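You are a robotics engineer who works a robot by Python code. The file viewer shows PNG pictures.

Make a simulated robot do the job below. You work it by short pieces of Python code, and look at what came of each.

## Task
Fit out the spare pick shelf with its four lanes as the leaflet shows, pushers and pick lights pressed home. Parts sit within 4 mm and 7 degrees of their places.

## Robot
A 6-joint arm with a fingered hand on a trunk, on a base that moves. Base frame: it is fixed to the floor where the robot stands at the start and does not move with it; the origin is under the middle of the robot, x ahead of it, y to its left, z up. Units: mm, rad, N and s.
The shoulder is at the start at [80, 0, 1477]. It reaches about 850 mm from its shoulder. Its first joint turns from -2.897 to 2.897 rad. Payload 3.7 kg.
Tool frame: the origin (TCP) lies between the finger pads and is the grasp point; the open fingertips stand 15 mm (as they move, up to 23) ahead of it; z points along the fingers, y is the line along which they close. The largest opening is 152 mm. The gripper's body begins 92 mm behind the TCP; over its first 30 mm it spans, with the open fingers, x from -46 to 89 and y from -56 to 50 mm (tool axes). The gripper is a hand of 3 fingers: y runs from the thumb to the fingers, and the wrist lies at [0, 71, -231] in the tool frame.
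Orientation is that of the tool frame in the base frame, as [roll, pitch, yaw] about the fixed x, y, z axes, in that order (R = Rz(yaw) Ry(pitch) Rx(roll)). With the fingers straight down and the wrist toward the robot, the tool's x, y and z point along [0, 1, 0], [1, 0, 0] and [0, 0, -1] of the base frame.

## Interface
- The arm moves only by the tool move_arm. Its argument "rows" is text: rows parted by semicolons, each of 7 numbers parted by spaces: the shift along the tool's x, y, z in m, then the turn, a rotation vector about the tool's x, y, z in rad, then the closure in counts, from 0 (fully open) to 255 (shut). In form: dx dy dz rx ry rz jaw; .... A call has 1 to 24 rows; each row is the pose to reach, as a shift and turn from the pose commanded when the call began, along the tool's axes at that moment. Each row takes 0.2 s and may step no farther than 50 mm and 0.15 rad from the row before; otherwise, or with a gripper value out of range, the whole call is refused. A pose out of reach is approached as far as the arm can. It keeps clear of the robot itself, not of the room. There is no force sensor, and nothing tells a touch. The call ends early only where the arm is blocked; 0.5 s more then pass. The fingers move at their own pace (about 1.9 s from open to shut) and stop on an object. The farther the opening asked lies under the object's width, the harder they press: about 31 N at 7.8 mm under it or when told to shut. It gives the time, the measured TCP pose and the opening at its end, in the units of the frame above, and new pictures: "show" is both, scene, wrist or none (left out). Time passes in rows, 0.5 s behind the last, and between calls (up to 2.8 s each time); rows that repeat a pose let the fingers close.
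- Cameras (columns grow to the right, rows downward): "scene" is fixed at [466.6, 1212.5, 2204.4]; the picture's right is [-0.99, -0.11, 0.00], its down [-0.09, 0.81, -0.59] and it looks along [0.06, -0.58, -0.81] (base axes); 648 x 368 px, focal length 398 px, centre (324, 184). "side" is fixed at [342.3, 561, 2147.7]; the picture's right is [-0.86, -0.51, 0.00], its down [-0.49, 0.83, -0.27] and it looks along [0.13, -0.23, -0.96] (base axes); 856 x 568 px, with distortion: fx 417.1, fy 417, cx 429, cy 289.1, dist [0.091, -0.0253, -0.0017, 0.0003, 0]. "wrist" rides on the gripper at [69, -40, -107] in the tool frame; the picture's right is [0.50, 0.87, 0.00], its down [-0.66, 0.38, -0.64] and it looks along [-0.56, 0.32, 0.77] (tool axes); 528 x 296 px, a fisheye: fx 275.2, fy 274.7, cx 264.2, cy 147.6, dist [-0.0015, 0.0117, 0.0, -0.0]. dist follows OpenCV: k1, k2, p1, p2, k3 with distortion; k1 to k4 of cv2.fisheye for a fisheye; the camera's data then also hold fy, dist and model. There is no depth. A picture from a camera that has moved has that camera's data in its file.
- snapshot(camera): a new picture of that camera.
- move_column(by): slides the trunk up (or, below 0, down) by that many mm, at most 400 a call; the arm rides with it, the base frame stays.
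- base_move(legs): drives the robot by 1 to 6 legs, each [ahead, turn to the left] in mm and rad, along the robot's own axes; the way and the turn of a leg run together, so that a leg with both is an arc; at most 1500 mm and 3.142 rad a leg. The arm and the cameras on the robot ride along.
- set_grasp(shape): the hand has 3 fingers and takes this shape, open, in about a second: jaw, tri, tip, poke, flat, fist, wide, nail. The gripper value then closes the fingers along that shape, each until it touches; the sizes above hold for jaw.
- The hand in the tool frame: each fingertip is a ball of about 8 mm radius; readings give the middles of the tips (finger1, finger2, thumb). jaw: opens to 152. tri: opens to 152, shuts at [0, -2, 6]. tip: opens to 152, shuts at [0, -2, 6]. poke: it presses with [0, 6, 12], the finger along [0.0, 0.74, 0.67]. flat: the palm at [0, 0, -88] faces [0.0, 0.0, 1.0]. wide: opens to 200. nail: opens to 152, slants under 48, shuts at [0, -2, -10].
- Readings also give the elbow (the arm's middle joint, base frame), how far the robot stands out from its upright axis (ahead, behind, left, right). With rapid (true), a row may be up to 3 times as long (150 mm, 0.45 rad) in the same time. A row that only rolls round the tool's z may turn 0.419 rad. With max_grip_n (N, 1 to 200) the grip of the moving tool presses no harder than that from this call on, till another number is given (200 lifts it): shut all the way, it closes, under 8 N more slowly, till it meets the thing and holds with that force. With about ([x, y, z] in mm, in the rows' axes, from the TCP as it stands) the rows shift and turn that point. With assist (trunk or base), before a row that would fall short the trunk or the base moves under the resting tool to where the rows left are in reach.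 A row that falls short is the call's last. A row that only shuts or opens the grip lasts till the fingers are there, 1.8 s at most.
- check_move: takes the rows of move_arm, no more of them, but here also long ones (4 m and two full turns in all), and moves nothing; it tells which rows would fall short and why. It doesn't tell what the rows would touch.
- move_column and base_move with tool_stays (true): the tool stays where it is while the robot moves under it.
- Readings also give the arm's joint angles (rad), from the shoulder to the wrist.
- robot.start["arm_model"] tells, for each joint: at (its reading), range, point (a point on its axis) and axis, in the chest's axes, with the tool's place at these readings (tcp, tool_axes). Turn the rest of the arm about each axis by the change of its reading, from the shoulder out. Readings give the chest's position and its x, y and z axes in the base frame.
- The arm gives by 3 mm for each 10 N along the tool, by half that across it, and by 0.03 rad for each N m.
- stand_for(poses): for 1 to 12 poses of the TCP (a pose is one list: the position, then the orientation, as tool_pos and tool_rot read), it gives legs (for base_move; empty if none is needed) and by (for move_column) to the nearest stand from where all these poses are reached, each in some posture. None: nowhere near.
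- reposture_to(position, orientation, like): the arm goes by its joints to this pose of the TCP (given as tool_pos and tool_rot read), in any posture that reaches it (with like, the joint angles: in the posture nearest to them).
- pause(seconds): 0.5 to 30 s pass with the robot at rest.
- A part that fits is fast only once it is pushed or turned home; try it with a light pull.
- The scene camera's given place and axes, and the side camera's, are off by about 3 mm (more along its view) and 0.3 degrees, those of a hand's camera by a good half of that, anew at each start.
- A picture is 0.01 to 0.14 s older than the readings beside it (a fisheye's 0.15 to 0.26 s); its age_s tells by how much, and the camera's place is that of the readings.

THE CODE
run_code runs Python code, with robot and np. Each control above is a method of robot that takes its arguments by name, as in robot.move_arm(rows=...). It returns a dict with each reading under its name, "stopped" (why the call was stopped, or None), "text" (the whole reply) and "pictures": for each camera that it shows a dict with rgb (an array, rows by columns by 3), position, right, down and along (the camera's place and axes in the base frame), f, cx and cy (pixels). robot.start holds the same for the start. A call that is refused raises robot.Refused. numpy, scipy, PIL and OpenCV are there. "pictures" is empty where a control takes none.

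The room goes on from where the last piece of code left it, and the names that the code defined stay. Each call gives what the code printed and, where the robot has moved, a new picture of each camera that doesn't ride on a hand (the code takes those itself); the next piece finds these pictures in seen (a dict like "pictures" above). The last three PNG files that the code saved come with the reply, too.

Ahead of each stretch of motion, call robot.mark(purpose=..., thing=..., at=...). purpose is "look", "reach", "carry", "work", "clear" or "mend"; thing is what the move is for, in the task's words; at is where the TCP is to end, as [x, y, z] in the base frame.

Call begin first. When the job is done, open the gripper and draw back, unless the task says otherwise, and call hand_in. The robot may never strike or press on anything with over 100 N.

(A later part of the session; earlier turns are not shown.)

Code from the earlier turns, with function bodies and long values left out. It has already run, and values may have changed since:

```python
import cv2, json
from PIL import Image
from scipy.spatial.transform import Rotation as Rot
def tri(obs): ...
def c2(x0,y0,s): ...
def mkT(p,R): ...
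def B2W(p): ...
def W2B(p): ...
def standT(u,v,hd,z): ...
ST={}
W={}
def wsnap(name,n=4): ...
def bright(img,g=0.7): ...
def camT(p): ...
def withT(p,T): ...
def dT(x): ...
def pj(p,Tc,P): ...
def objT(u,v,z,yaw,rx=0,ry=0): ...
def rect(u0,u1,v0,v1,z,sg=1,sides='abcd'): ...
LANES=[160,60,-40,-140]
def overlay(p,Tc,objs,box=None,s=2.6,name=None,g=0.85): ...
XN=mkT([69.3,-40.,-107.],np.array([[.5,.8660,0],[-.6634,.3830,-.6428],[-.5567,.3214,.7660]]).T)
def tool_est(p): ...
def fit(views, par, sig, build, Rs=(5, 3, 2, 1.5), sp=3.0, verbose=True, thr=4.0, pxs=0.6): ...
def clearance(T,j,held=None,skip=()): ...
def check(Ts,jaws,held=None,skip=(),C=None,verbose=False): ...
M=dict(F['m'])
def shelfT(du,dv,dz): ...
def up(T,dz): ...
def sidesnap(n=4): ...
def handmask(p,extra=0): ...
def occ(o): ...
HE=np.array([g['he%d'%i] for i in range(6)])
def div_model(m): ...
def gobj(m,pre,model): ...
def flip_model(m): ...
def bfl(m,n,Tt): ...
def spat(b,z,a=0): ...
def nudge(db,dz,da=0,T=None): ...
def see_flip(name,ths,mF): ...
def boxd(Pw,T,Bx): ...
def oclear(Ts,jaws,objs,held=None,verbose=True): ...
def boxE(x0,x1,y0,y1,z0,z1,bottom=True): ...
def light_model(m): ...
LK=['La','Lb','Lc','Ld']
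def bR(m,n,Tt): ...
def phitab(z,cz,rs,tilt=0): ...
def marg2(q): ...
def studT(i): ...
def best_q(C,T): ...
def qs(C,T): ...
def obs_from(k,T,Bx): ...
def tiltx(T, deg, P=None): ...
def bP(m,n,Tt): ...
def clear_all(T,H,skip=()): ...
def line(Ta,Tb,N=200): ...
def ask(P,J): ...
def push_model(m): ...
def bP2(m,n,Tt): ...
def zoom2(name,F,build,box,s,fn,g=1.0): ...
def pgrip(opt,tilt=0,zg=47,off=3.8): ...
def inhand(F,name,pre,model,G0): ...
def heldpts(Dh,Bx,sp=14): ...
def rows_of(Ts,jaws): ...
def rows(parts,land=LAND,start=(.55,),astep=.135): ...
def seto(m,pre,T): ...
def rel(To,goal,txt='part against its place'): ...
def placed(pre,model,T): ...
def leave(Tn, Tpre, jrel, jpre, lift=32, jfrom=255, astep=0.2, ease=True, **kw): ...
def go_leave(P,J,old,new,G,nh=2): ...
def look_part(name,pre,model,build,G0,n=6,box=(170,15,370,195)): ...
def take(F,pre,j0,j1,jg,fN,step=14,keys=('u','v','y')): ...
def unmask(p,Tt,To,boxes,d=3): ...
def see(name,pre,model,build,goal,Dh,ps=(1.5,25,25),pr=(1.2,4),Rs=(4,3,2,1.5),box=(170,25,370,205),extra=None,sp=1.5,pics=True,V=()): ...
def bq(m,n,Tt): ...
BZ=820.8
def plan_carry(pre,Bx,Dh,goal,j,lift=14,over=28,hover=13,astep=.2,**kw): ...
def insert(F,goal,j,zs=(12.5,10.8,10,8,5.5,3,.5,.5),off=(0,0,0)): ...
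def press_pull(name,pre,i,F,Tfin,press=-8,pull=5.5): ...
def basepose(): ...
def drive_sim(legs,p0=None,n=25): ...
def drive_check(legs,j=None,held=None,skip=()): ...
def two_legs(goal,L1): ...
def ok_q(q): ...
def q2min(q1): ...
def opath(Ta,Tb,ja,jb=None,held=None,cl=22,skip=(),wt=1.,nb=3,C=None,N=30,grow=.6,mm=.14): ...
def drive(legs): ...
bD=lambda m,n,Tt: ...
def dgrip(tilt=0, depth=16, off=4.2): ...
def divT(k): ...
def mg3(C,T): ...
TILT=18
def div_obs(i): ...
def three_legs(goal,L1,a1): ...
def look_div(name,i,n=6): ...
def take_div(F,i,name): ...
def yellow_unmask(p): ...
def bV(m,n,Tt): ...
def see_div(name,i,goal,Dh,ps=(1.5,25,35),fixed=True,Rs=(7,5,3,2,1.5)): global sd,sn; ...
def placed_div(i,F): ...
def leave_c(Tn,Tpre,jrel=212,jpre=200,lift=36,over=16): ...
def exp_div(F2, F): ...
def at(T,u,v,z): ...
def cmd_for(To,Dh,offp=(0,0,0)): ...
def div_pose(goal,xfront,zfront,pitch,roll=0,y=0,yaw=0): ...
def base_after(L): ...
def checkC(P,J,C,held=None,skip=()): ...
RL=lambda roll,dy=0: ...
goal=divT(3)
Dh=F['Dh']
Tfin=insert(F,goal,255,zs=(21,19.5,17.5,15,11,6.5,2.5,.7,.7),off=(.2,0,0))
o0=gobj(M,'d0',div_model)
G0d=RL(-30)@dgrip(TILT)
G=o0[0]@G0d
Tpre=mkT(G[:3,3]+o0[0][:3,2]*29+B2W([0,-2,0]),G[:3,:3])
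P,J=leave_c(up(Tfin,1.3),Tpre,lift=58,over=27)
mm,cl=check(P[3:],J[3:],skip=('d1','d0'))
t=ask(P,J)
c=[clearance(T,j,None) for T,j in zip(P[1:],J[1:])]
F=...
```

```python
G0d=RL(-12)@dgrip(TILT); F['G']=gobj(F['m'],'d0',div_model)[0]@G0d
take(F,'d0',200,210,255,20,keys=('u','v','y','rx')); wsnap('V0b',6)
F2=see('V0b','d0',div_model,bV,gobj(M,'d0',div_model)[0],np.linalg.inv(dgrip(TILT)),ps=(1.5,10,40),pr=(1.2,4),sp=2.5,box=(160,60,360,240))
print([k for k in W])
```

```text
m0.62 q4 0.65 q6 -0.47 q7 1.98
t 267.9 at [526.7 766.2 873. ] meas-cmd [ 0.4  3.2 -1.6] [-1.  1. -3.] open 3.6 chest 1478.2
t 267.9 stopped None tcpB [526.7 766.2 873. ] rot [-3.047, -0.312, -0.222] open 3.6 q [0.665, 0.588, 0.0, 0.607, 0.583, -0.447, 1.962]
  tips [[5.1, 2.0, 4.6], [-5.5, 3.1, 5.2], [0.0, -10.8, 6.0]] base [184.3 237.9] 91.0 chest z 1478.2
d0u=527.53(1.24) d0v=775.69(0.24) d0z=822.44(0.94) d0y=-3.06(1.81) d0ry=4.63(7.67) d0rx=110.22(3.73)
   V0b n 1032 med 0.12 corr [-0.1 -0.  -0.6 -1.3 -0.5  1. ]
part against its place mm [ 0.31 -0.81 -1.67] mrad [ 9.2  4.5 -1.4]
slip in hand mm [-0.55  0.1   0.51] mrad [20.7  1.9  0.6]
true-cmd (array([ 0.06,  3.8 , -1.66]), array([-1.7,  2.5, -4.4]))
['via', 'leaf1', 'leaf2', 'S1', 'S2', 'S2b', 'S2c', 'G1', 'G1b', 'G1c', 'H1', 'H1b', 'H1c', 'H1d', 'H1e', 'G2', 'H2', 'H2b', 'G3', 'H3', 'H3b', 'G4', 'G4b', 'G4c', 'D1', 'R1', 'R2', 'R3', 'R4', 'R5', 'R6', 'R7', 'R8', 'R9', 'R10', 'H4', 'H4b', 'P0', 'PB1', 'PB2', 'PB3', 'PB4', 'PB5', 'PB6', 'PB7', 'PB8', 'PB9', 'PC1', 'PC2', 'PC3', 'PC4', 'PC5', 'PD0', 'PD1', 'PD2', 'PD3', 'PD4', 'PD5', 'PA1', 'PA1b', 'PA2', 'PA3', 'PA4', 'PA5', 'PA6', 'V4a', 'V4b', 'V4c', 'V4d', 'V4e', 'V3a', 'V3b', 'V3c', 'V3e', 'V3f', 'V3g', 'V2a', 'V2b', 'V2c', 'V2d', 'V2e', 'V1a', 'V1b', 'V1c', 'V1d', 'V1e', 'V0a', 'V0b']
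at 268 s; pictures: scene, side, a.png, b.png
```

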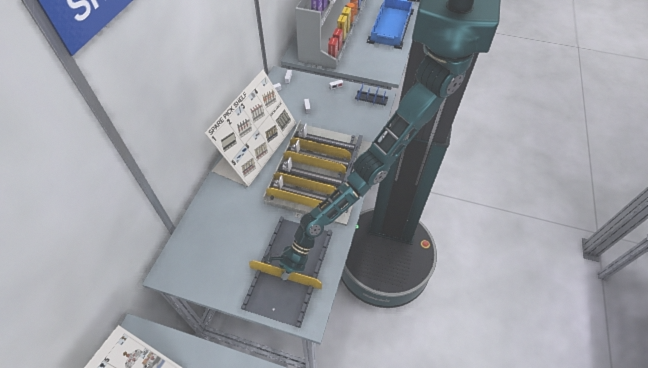

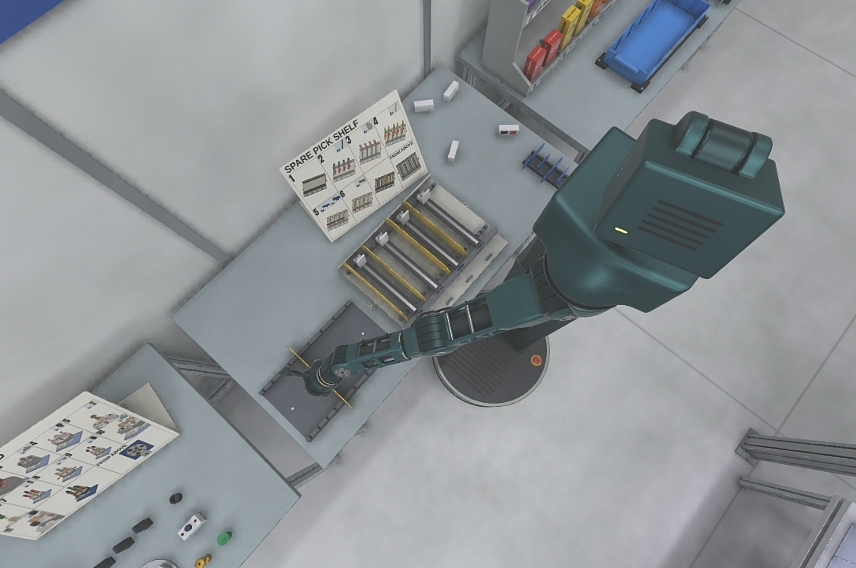

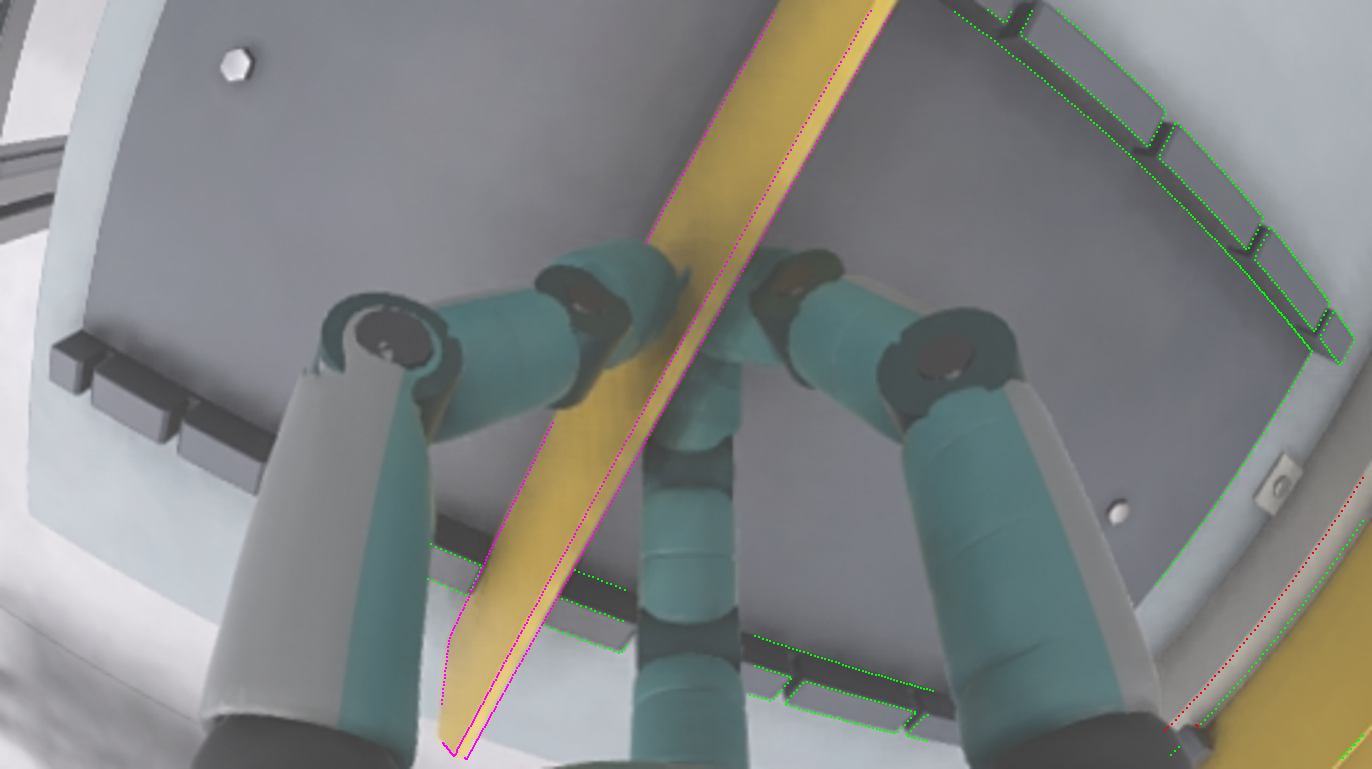

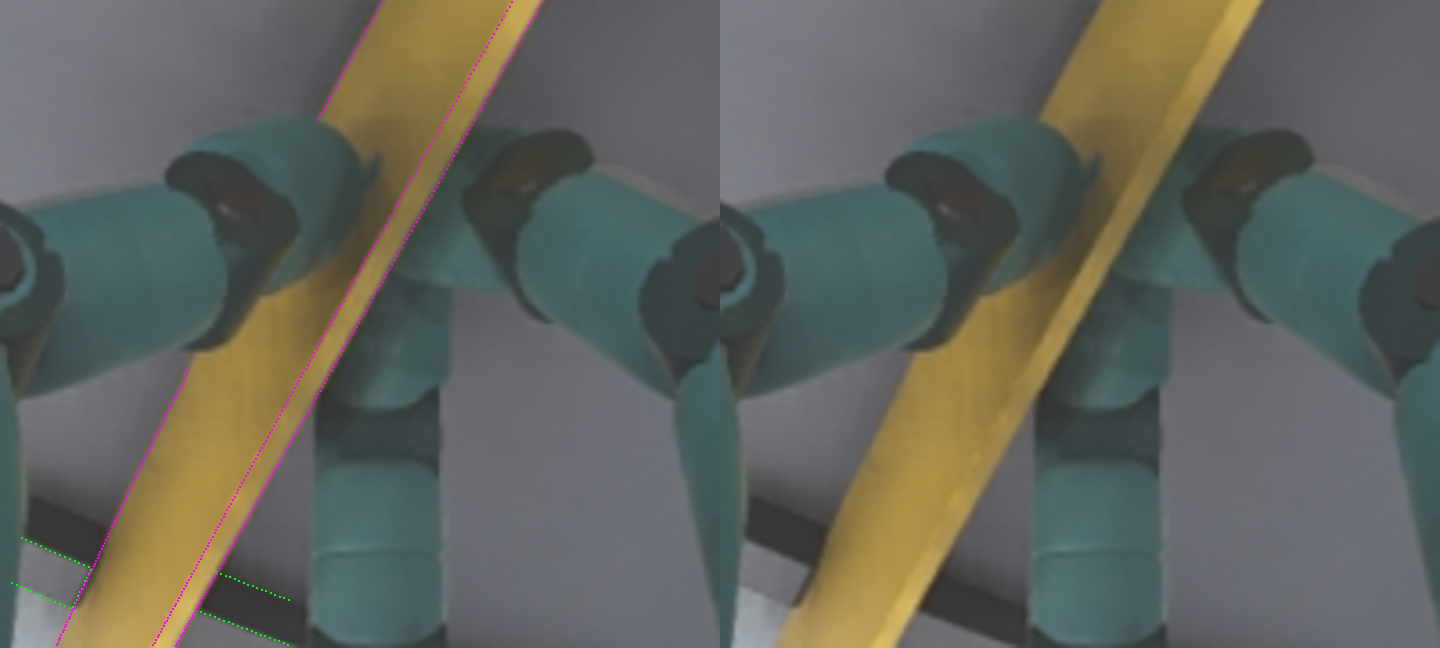

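```python
c=B2W([457,-248,845]); ims=[]
for k in W:
    p=W[k]
    if 'T' not in p: continue
    Tc=tool_est(p)@XN@dT(HE); d=(c-Tc[:3,3]); 
    if d@Tc[:3,2]<20: continue
    uv=pj(p,Tc,c[None])[0]
    if 0<uv[0]<528 and 0<uv[1]<296 and np.linalg.norm(d)<480: print(k,uv.round(),round(np.linalg.norm(d)),W2B(Tc[:3,3]).round())
def crop(p,box,s,g=1.0):
    x0,y0,x1,y1=[int(v) for v in box]; return np.array(Image.fromarray(bright(p['rgb'],g)).crop((x0,y0,x1,y1)).resize((int((x1-x0)*s),int((y1-y0)*s)),Image.BICUBIC))
Image.fromarray(crop(W['leaf1'],(0,0,528,296),2.8)).save('a.png'); Image.fromarray(crop(W['leaf2'],(0,0,528,296),2.8)).save('b.png')
sd=sidesnap(12); Image.fromarray(crop(sd,(505,130,585,200),12)).save('c.png')
```

```text
PB1 [ 60. 157.] 327 [ 609.  -14. 1014.]
PB2 [ 47. 193.] 310 [603. -11. 981.]
PB3 [ 47. 193.] 310 [603. -11. 981.]
PC1 [72. 73.] 228 [ 415.  -96. 1010.]
PC2 [43. 82.] 205 [415. -98. 978.]
PD0 [171. 145.] 269 [ 400.  -74. 1041.]
PD1 [245. 238.] 263 [404. -29. 980.]
PD2 [245. 239.] 263 [404. -29. 980.]
PA1 [ 29. 207.] 454 [ 844.  -76. 1011.]
PA1b [ 22. 218.] 447 [843. -77. 990.]
PA2 [ 25. 230.] 444 [843. -75. 980.]
at 268 s; pictures: a.png, b.png, c.png
```

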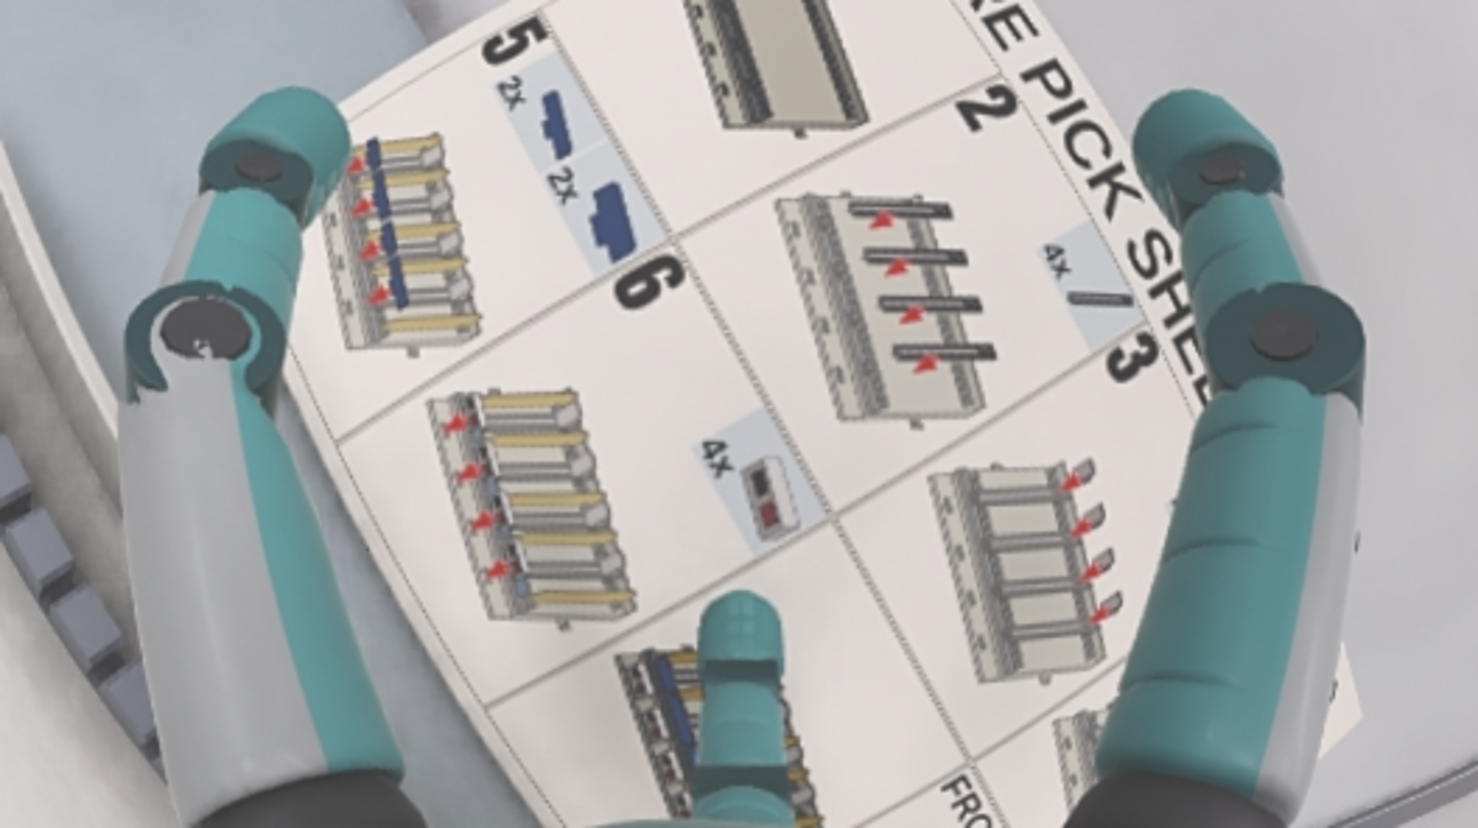

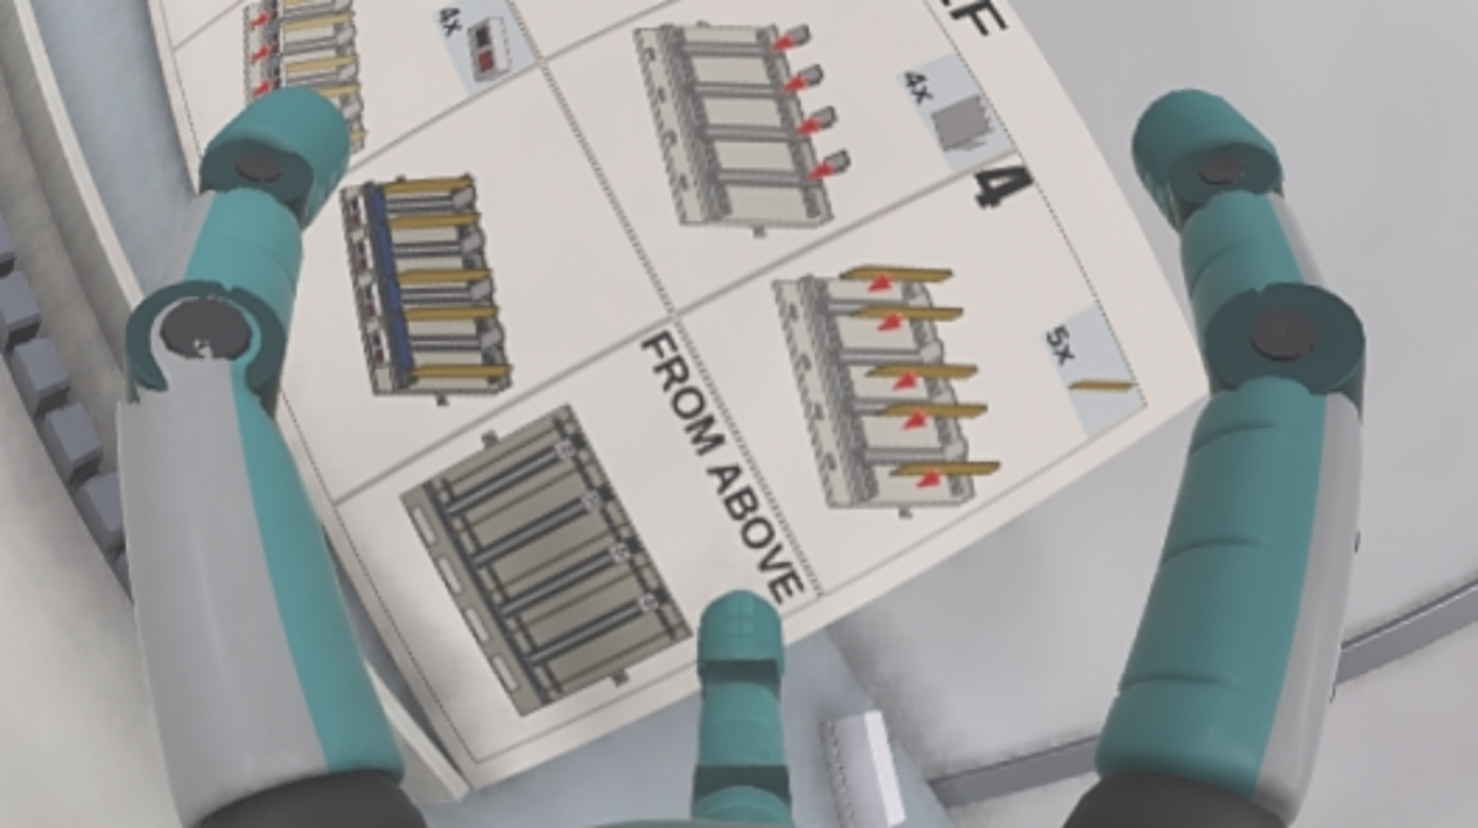

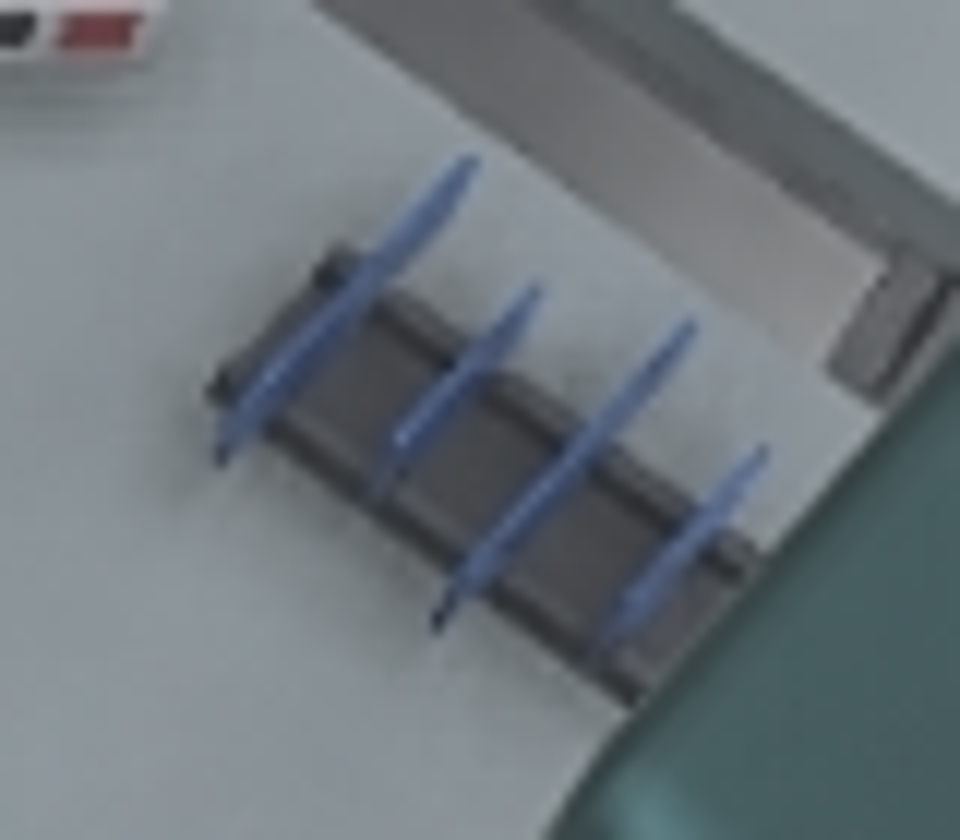

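```python
Image.fromarray(np.hstack([crop(W['PC1'],(0,0,170,170),4.4,1.0),crop(W['PC2'],(0,0,170,170),4.4,1.0)])).save('a.png')
Image.fromarray(np.hstack([crop(W['PD0'],(90,60,260,230),4.4),crop(W['PB1'],(0,75,170,245),4.4)])).save('b.png')
Image.fromarray(np.hstack([crop(W['PD1'],(160,150,330,296),4.4),crop(W['PB2'],(0,120,170,266),4.4)])).save('c.png')
```

```text
at 268 s; pictures: a.png, b.png, c.png
```

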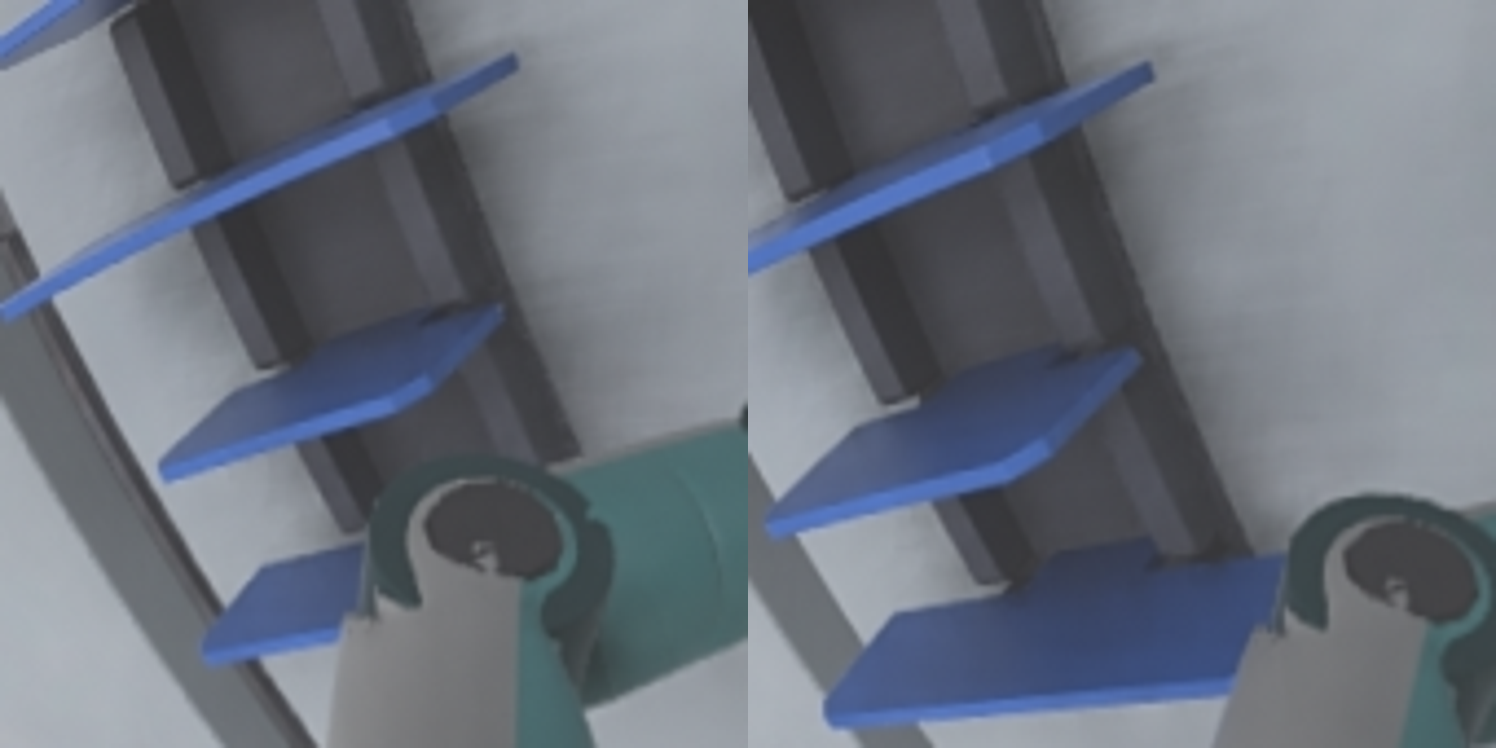

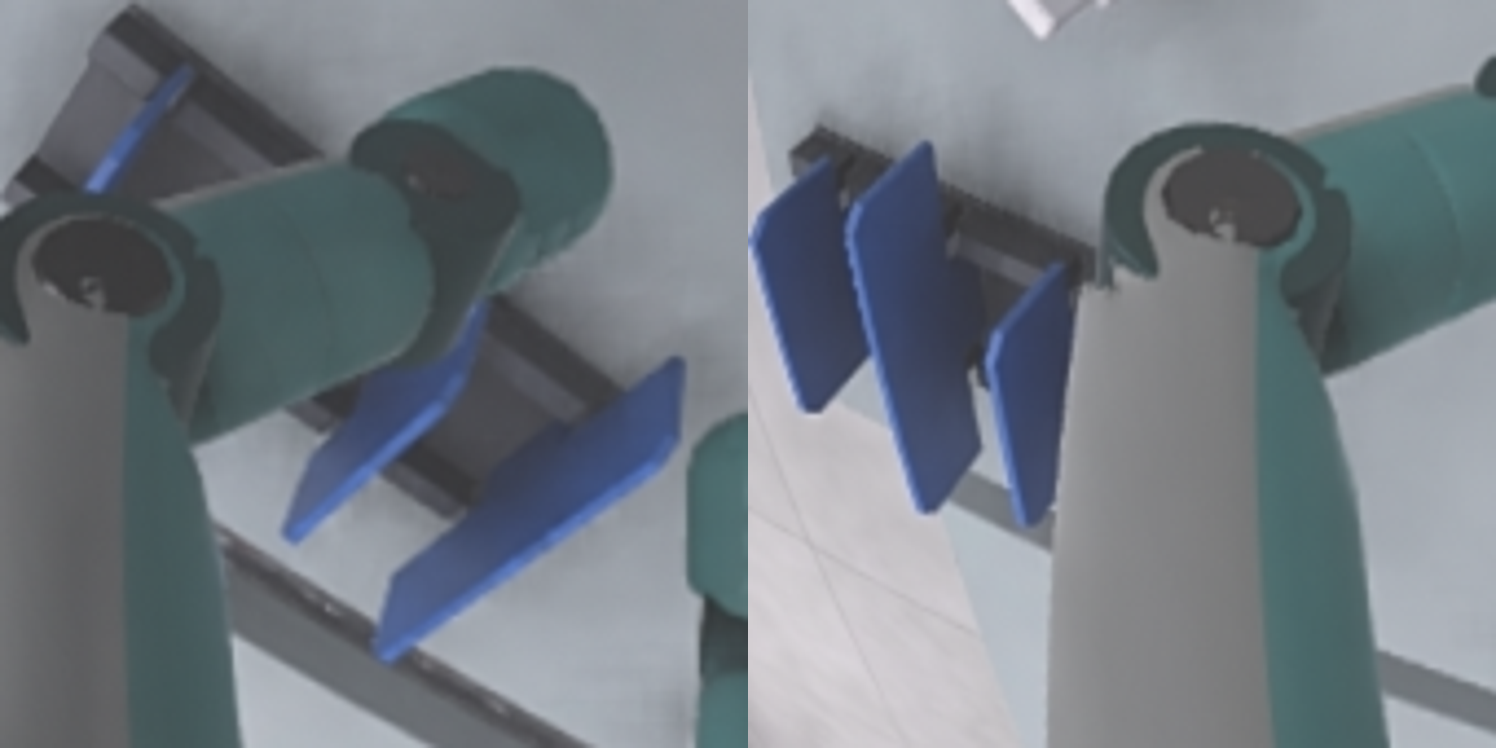

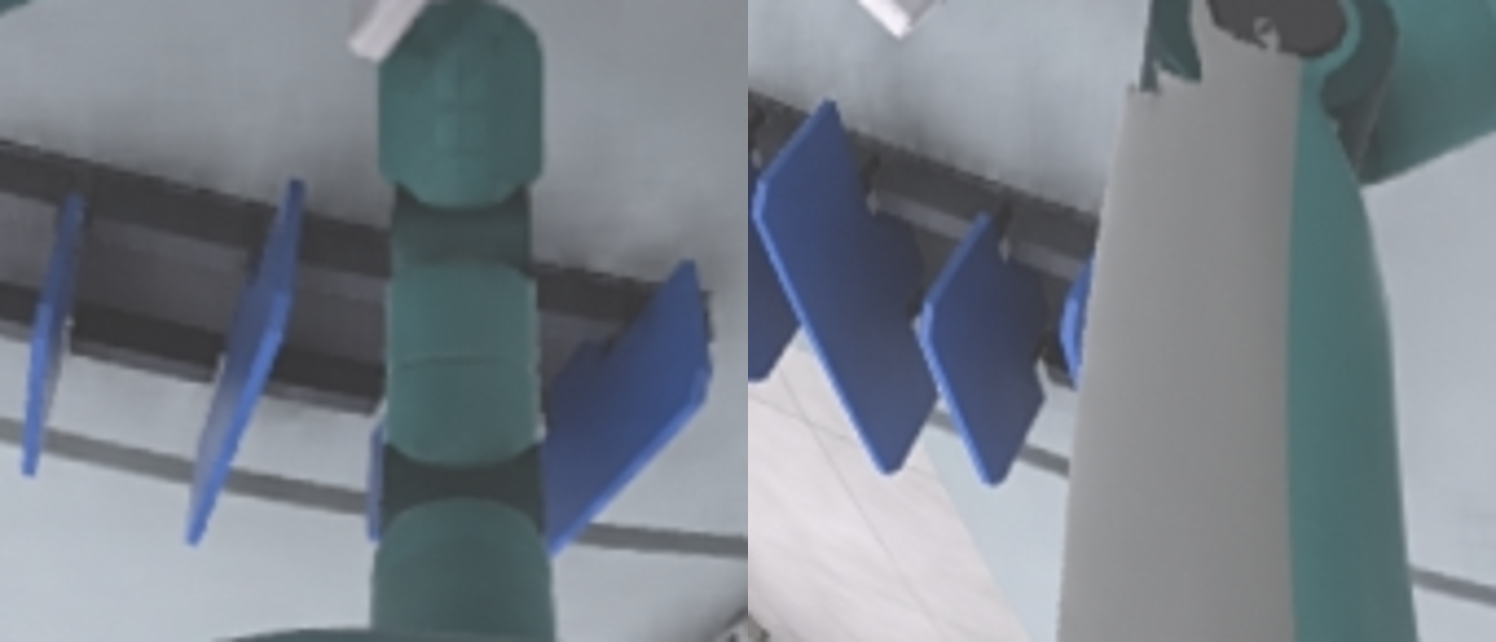

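```python
def WT(k):
    p=W[k]; return withT(p,tool_est(p)@XN@dT(HE))
cr={'PC1':c2(0,0,4.4),'PC2':c2(-170,0,4.4),'PD0':c2(90,60,4.4),'PB1':c2(-170,75,4.4),'PD1':c2(160,150,4.4),'PB2':c2(-170,120,4.4)}
def TT(d):
    X,r=tri([(WT(k),np.array(cr[k](*v))) for k,v in d.items()]); print(W2B(X).round(1),[x.tolist() for x in r]); return X
print('long2 near bottom'); TT({'PC1':(515,62),'PC2':(1150,70),'PD1':(297,182),'PB1':(927,143),'PB2':(828,102)})
print('long2 near chamfer low'); TT({'PC1':(435,105),'PC2':(1040,130),'PB1':(853,210),'PB2':(760,182)})
print('long2 near chamfer top'); TT({'PC1':(387,130),'PC2':(990,155),'PB1':(850,235),'PB2':(757,210)})
print('long2 far top'); TT({'PC1':(5,315),'PD1':(192,543),'PB1':(924,510),'PB2':(886,470)})
print('short3 near bottom'); TT({'PC1':(498,310),'PC2':(1135,355),'PB1':(1060,265),'PB2':(985,215)})
print('short3 near chamfer low'); TT({'PC1':(430,383),'PC2':(1045,447),'PB1':(995,335),'PB2':(927,300)})
print('short3 far top'); TT({'PC1':(165,475),'PC2':(772,528),'PD0':(288,540),'PB1':(1024,523),'PB2':(985,483)})
print('short3 far bottom'); TT({'PC1':(228,395),'PC2':(858,425),'PD0':(312,450),'PB2':(1043,398)})
print('short3 tab near bottom'); TT({'PC1':(420,305),'PC2':(1058,345),'PB2':(1042,275)})
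print('long4 far top'); TT({'PC1':(208,658),'PC2':(832,720),'PD0':(383,657)})
print('long4 near bottom'); TT({'PD1':(688,263),'PD0':(676,360)})
print('short1 near bottom'); TT({'PD1':(75,197),'PD0':(185,70),'PB1':(825,162)})
print('short1 far top'); TT({'PD1':(28,472),'PB1':(805,410)})
```

```text
long2 near bottom
[ 428.1 -197.8  835.4] [[0.1, -0.4], [-0.2, 0.5], [-0.1, 0.4], [-0.1, -0.6], [0.3, 0.3]]
long2 near chamfer low
[ 427.9 -197.4  861.8] [[-0.8, 0.2], [-0.8, 0.9], [0.4, -1.8], [-0.2, 0.8]]
long2 near chamfer top
[ 428.1 -202.9  865.1] [[0.5, -0.9], [-0.6, 0.6], [-0.0, -1.1], [0.4, 1.3]]
long2 far top
[ 428.1 -302.8  864.7] [[-0.2, -0.3], [0.2, 0.1], [-0.0, -0.6], [0.2, 0.5]]
short3 near bottom
[ 467.7 -218.3  834.7] [[0.0, -0.1], [-0.2, 0.2], [-0.1, -0.8], [0.3, 0.8]]
short3 near chamfer low
[ 467.7 -217.6  861.2] [[-0.3, -0.4], [0.1, 0.3], [0.3, -1.3], [-0.0, 1.4]]
short3 far top
[ 467.3 -282.7  865.2] [[-1.0, -0.3], [-0.7, 0.1], [1.1, 0.1], [-0.4, -0.8], [0.6, 0.2]]
short3 far bottom
[ 466.7 -289.6  833. ] [[0.8, -1.3], [-0.3, -0.1], [0.0, 1.6], [-0.1, -0.4]]
short3 tab near bottom
[ 468.4 -247.8  820.1] [[-1.5, 2.4], [-1.7, 1.3], [-0.5, -3.7]]
long4 far top
[ 508.3 -304.8  863.3] [[-0.5, -0.4], [-0.2, -0.3], [0.8, 0.2]]
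long4 near bottom
[ 509.3 -202.   831.5] [[-0.9, -0.2], [0.7, 0.4]]
short1 near bottom
[ 387.4 -219.   835.1] [[-0.8, 1.0], [0.4, 0.1], [0.4, -0.7]]
short1 far top
[ 387.6 -283.9  864.6] [[-0.2, 0.7], [0.3, -0.5]]
at 268 s; pictures: none, as the robot has not moved
```

```python
def stop_model(m,L):
    L=L/2;t=m['sT']/2;H=m['sH'];c=m['sC'];w=m['stw']/2;d=m['std'];b=m['stc']; E=[]
    pr=[(-L,0),(-w,0),(-w,-d+b),(-w+b,-d),(w-b,-d),(w,-d+b),(w,0),(L,0),(L,H-c),(L-c,H),(-L+c,H),(-L,H-c)]
    for sg in(-1,1):
        for k in range(len(pr)):
            a,b_=pr[k],pr[(k+1)%len(pr)]; E.append([(sg*t,a[0],a[1]),(sg*t,b_[0],b_[1]),(0,0,0)])
    for k in(0,7,8,9,10,11): E.append([(-t,*pr[k]),(t,*pr[k]),(0,0,0)])
    return np.array(E,float),np.array([[(-t,-L,0),(t,L,H-c)],[(-t,-L+c,0),(t,L-c,H)],[(-t,-w,-d+b),(t,w,0)],[(-t,-w+b,-d),(t,w-b,0)]],float)
short_model=lambda m:stop_model(m,m['sLs']); long_model=lambda m:stop_model(m,m['sLl'])
SM={'s0':short_model,'s1':long_model,'s2':short_model,'s3':long_model}
def srack_model(m):
    a=m['qv'];w=m['qw']/2;h=m['qh'];E=[];B=[]; us=[-80,-60,-20,20,60,80]
    for sg in(-1,1):
        for i in range(5):
            x0=us[i]+(m['qs']/2 if i>0 else -m['qe']); x1=us[i+1]-(m['qs']/2 if i<4 else -m['qe'])
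            E+=rect(x0,x1,sg*a-w,sg*a+w,h,0); B.append([(x0,sg*a-w,0),(x1,sg*a+w,h)])
        E.append([(-80-m['qe'],sg*(a+w),0),(80+m['qe'],sg*(a+w),0),(0,0,0)])
    return np.array(E,float),np.array(B,float)
M.update(sT=3.0,sH=31,sC=5,stw=30,std=11,stc=1.5,sLs=70,sLl=110,qv=21,qw=8,qh=17,qs=4.6,qe=0,qu=447.8,qvv=-252.5,qy=0)
for i,k in enumerate(SM): M.update({k+'u':387.6+40.1*i,k+'v':-252.5,k+'z':834.5,k+'y':0,k+'rx':0,k+'ry':0})
def srack(m): return (objT(m['qu'],m['qvv'],BZ,m['qy']),*srack_model(m))
def bS0(m,n,Tt): return [gobj(m,k,SM[k]) for k in SM]+[srack(m)]
VS=['PC1','PC2','PD0','PD1','PB1','PB2']
for k in VS: W[k]['mask']=handmask(W[k],1)
def bS1(m,n,Tt):
    m=dict(m)
    for k in SM: m[k+'z']=m['sz0']; m[k+'y']=m['qy']
    return bS0(m,n,Tt)
M['sz0']=834.5
sg={'sH':2,'sC':2,'sLs':3,'sLl':3,'sz0':2,'qy':10,'qv':3,'qw':2,'qh':3,'qu':2,'qvv':2,'qe':5,'stw':2,'std':2,'sT':.3}
for k in SM: sg.update({k+'u':2,k+'v':3,k+'ry':20})
sd=sidesnap(12)
Fs=fit([(k,W[k],(1.2,3)) for k in VS]+[('side',sd,(.5,.5))],M,sg,bS1,Rs=(4,3,2,1.5,1.2),thr=3,sp=2)
def ov(k,F,b,box,s): return overlay(W[k],F['Tc'][k],b(F['m'],k,0),box=box,s=s)
Image.fromarray(np.hstack([ov('PC1',Fs,bS1,(0,0,170,170),4.4),ov('PC2',Fs,bS1,(0,0,170,170),4.4)])).save('a.png')
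Image.fromarray(np.hstack([ov('PD0',Fs,bS1,(90,60,260,230),4.4),ov('PB1',Fs,bS1,(0,75,170,245),4.4)])).save('b.png')
Image.fromarray(np.hstack([ov('PD1',Fs,bS1,(160,150,330,296),4.4),ov('PB2',Fs,bS1,(0,120,170,266),4.4)])).save('c.png')
```

```text
sH=30.48(0.21) sC=5.05(0.23) sLs=68.63(0.36) sLl=108.30(0.47) sz0=837.99(0.44) qy=-2.89(1.47) qv=19.93(0.14) qw=7.72(0.14) qh=18.44(0.25) qu=447.99(0.49) qvv=-251.02(0.62) qe=-3.07(0.43) stw=30.25(1.47) std=11.92(0.55) sT=2.92(0.06) s0u=388.92(0.52) s0v=-250.58(0.78) s0ry=-6.42(5.62) s1u=428.24(0.47) s1v=-250.60(0.71) s1ry=-3.44(3.10) s2u=467.64(0.47) s2v=-250.63(0.68) s2ry=-3.19(3.95) s3u=506.99(0.51) s3v=-250.51(0.72) s3ry=-4.23(5.93)
   PC1 n 665 med 0.11 corr [-0.1  0.5 -1.   0.8  0.2  0.4]
   PC2 n 683 med 0.09 corr [-0.4  0.4 -1.3  1.5  0.3  0. ]
   PD0 n 390 med 0.16 corr [ 0.7  1.5 -1.  -0.5  0.5 -0.3]
   PD1 n 582 med 0.18 corr [-1.5  0.9 -1.5 -0.4 -3.2 -0.6]
   PB1 n 298 med 0.29 corr [-0.4 -1.6 -0.5  1.5 -0.3 -0.1]
   PB2 n 314 med 0.25 corr [-1.6 -1.2 -1.3  1.2 -1.3 -0.2]
   side n 0 med 0.00 corr [0. 0. 0. 0. 0. 0.]
at 268 s; pictures: a.png, b.png, c.png
```

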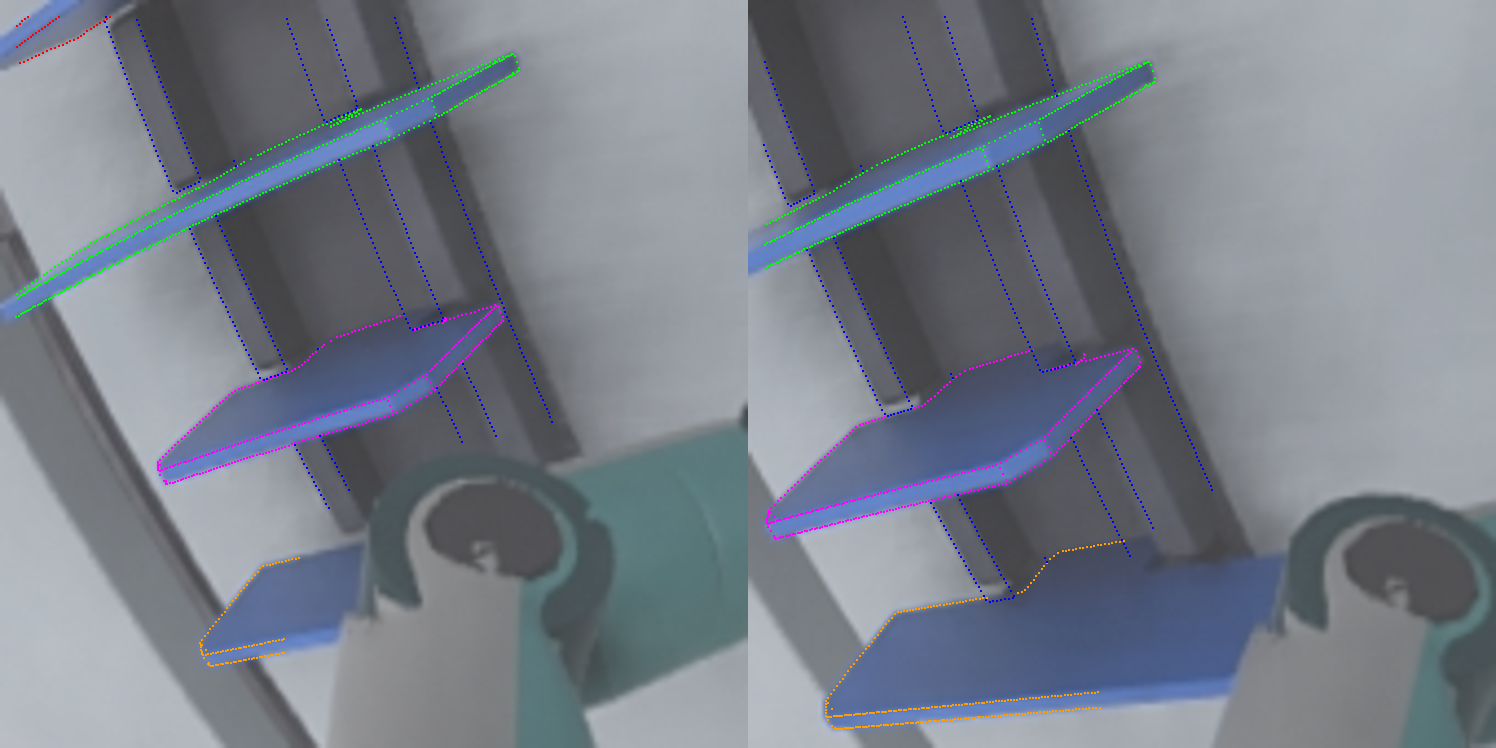

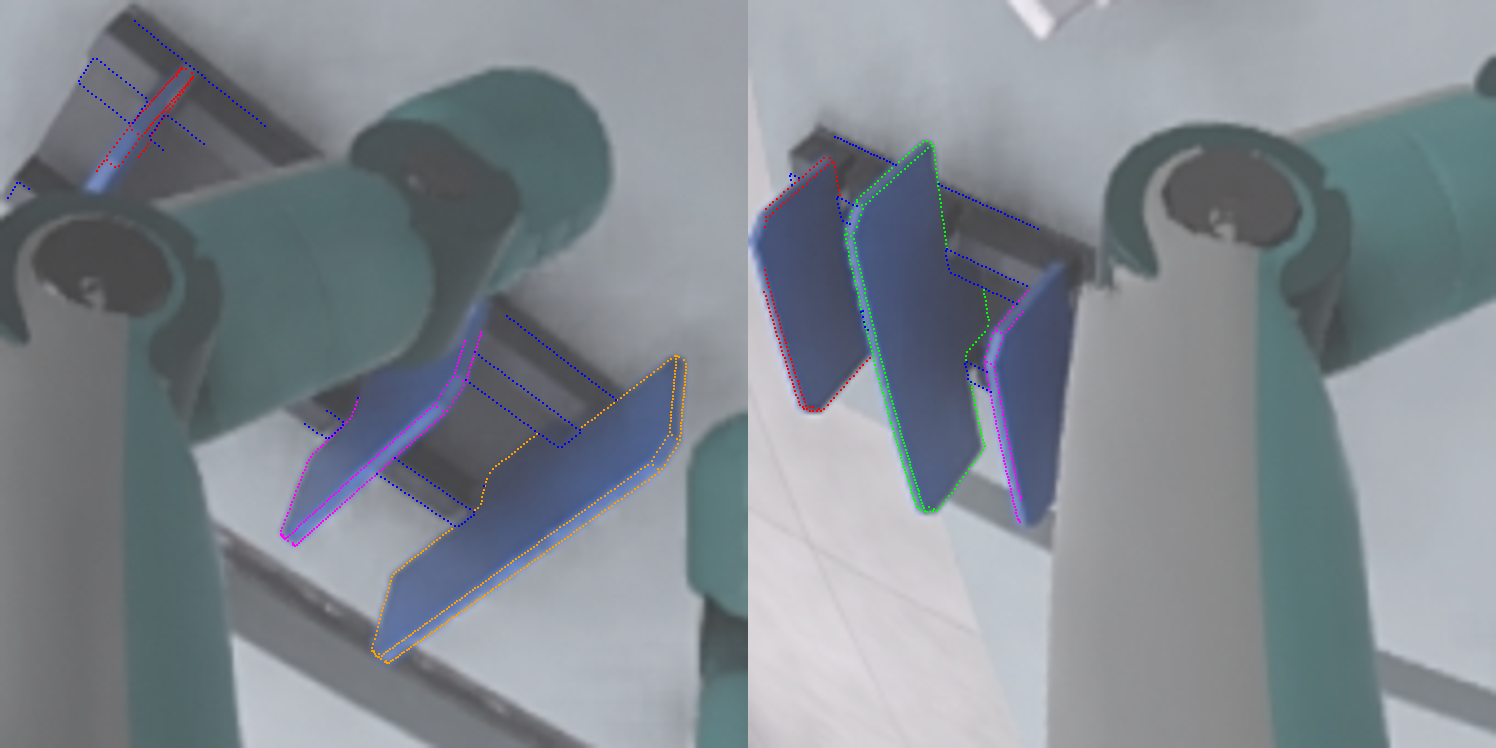

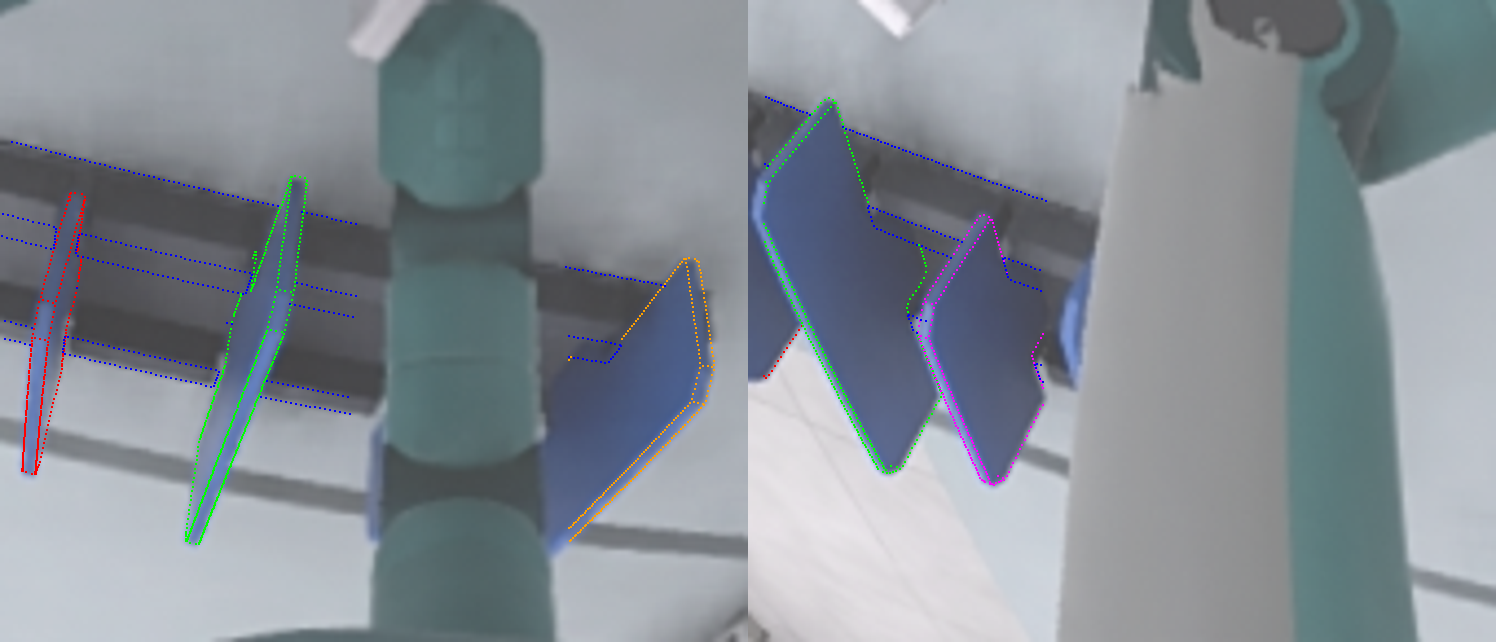

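```python
M.update({k:Fs['m'][k] for k in sg}); M.update(sLs=69.5,sLl=109.5,sH=30.8,sz0=836,std=12,qh=17.5,qv=21.5)
for i,k in enumerate(SM): M.update({k+'z':836,k+'y':-2,k+'u':387.9+40*i,k+'v':-251.5,k+'ry':0})
def sgrip(side=1,tilt=0,depth=10,off=4.2,dy=0):  # tool in the stop's frame; side=+1: tool y along +x (thumb in front)
    R=np.array([[0,side,0],[side,0,0],[0,0,-1.]]); R=Rot.from_rotvec([np.radians(tilt),0,0]).as_matrix()@R
    return mkT(np.array([side*off,dy,M['sH']-depth])-R[:,2]*6,R)
def stopT(k): return shelfT(M['su'],LANES[k],M['rh'])
FL=dT([0,0,0,0,0,np.pi*1000])
Dh=F2['Dh']@dT([-.5,-1.1,1.2,-48,-5,-6]); Tpl=divT(4)@np.linalg.inv(Dh)
import time
def stop_eval(C,side,tilt,flip):
    a=[min(mg3(C,up(gobj(M,k,SM[k])[0]@sgrip(side,tilt),z)) for z in(0,40)) for k in SM]
    b=[min(mg3(C,up(stopT(k)@(FL if flip else np.eye(4))@sgrip(side,tilt),z)) for z in(0,40)) for k in range(4)]
    return np.round(a,2),np.round(b,2)
for L in(-160,-200,-240,-280):
  for cz in(1478,):
    bp=basepose(); C=standT(bp[0]+L*np.cos(bp[2]),bp[1]+L*np.sin(bp[2]),np.degrees(bp[2]),cz)
    print('L',L,cz,'divider',[round(float(mg3(C,up(Tpl,z))),2) for z in(0,60,100)])
    for side in(1,-1):
        for tilt in(-15,0,15):
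            a,b=stop_eval(C,side,tilt,0); print('  side',side,'tilt',tilt,'pick',a,'place',b)
```

```text
L -160 1478 divider [0.3, 0.17, 0.07]
  side 1 tilt -15 pick [ 0.28 -1.   -1.   -1.  ] place [-0.15 -0.36 -0.47 -0.47]
  side 1 tilt 0 pick [-1 -1 -1 -1] place [-0.16 -0.33 -0.45 -0.48]
  side 1 tilt 15 pick [-1 -1 -1 -1] place [-0.11 -0.29 -0.43 -0.49]
  side -1 tilt -15 pick [0.05 0.15 0.24 0.32] place [0.45 0.39 0.26 0.03]
  side -1 tilt 0 pick [ 0.    0.09  0.17 -1.  ] place [0.47 0.3  0.25 0.03]
  side -1 tilt 15 pick [-1 -1 -1 -1] place [ 0.36  0.25 -0.04 -0.21]
L -200 1478 divider [0.3, 0.23, 0.13]
  side 1 tilt -15 pick [ 0.18  0.2  -1.   -1.  ] place [-1.   -0.29 -0.43 -0.49]
  side 1 tilt 0 pick [ 0.16 -1.   -1.   -1.  ] place [-0.07 -0.27 -0.41 -0.48]
  side 1 tilt 15 pick [-1 -1 -1 -1] place [-0.03 -0.22 -0.38 -0.48]
  side -1 tilt -15 pick [0.09 0.2  0.29 0.38] place [0.46 0.46 0.3  0.24]
  side -1 tilt 0 pick [0.03 0.13 0.21 0.29] place [ 0.55  0.36  0.25 -0.05]
  side -1 tilt 15 pick [-0.01  0.06 -1.   -1.  ] place [ 0.42  0.28  0.23 -0.05]
L -240 1478 divider [0.42, 0.3, 0.19]
  side 1 tilt -15 pick [ 0.1   0.1   0.13 -1.  ] place [-1.   -0.2  -0.39 -0.48]
  side 1 tilt 0 pick [ 0.05  0.08 -1.   -1.  ] place [ 0.04 -0.2  -0.36 -0.47]
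  side 1 tilt 15 pick [-1 -1 -1 -1] place [ 0.06 -0.14 -0.32 -0.45]
  side -1 tilt -15 pick [0.09 0.15 0.22 0.3 ] place [0.49 0.44 0.36 0.25]
  side -1 tilt 0 pick [0.07 0.17 0.26 0.34] place [0.6  0.42 0.28 0.2 ]
  side -1 tilt 15 pick [0.01 0.1  0.19 0.07] place [ 0.5   0.32  0.24 -0.08]
L -280 1478 divider [0.52, 0.37, 0.26]
  side 1 tilt -15 pick [0.02 0.02 0.04 0.1 ] place [-1.   -0.09 -0.33 -0.45]
  side 1 tilt 0 pick [-0.04 -0.02  0.03 -1.  ] place [-1.   -0.12 -0.3  -0.44]
  side 1 tilt 15 pick [-0.04 -1.   -1.   -1.  ] place [ 0.16 -0.07 -0.25 -0.41]
  side -1 tilt -15 pick [-0.01  0.05  0.12  0.21] place [0.05 0.45 0.42 0.28]
  side -1 tilt 0 pick [0.11 0.2  0.27 0.34] place [0.63 0.5  0.32 0.24]
  side -1 tilt 15 pick [0.05 0.14 0.23 0.31] place [0.59 0.38 0.26 0.12]
at 268 s; pictures: none, as the robot has not moved
```

```python
for lk in LK:
    c=B2W([M[lk+'u'],M[lk+'v'],836]); out=[]
    for k in W:
        p=W[k]
        if 'T' not in p: continue
        Tc=tool_est(p)@XN@dT(HE); d=(c-Tc[:3,3])
        if d@Tc[:3,2]<20: continue
        uv=pj(p,Tc,c[None])[0]
        if 5<uv[0]<523 and 5<uv[1]<291 and np.linalg.norm(d)<520 and not handmask(p)[int(uv[1]),int(uv[0])]: out.append((round(np.linalg.norm(d)),k,uv))
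    out.sort(key=lambda x:x[0]); print(lk,[(a,b) for a,b,_ in out])
    used=[];ims=[]
    for d,k,uv in out:
        pos=camT(W[k])[:3,3]
        if any(np.linalg.norm(pos-x)<45 for x in used): continue
        used.append(pos); h=int(275*55/d)+2
        im=crop(W[k],(uv[0]-h,uv[1]-h,uv[0]+h,uv[1]+h),8); im=np.array(Image.fromarray(im).resize((300,300),Image.BICUBIC)); cv2.putText(im,lk+' '+k,(5,20),0,.7,(255,0,0),2); ims.append(im)
    ims=(ims+[np.zeros((300,300,3),np.uint8)]*5)[:5]; globals()['im_'+lk]=np.hstack(ims)
Image.fromarray(np.vstack([im_La,im_Lb,im_Lc,im_Ld])).save('a.png')
```

```text
La [(312, 'PB2'), (312, 'PB3'), (325, 'PB1')]
Lb [(180, 'PA2'), (187, 'PA1b'), (205, 'PA1'), (352, 'PC2'), (366, 'PC1'), (385, 'V1e'), (396, 'V1d'), (405, 'V1c'), (416, 'S1'), (473, 'V2c')]
Lc [(253, 'PA1b'), (267, 'PA1')]
Ld [(192, 'PA2'), (199, 'PA1b'), (215, 'PA1'), (394, 'PB2'), (394, 'PB3'), (476, 'leaf2')]
at 268 s; pictures: a.png
```

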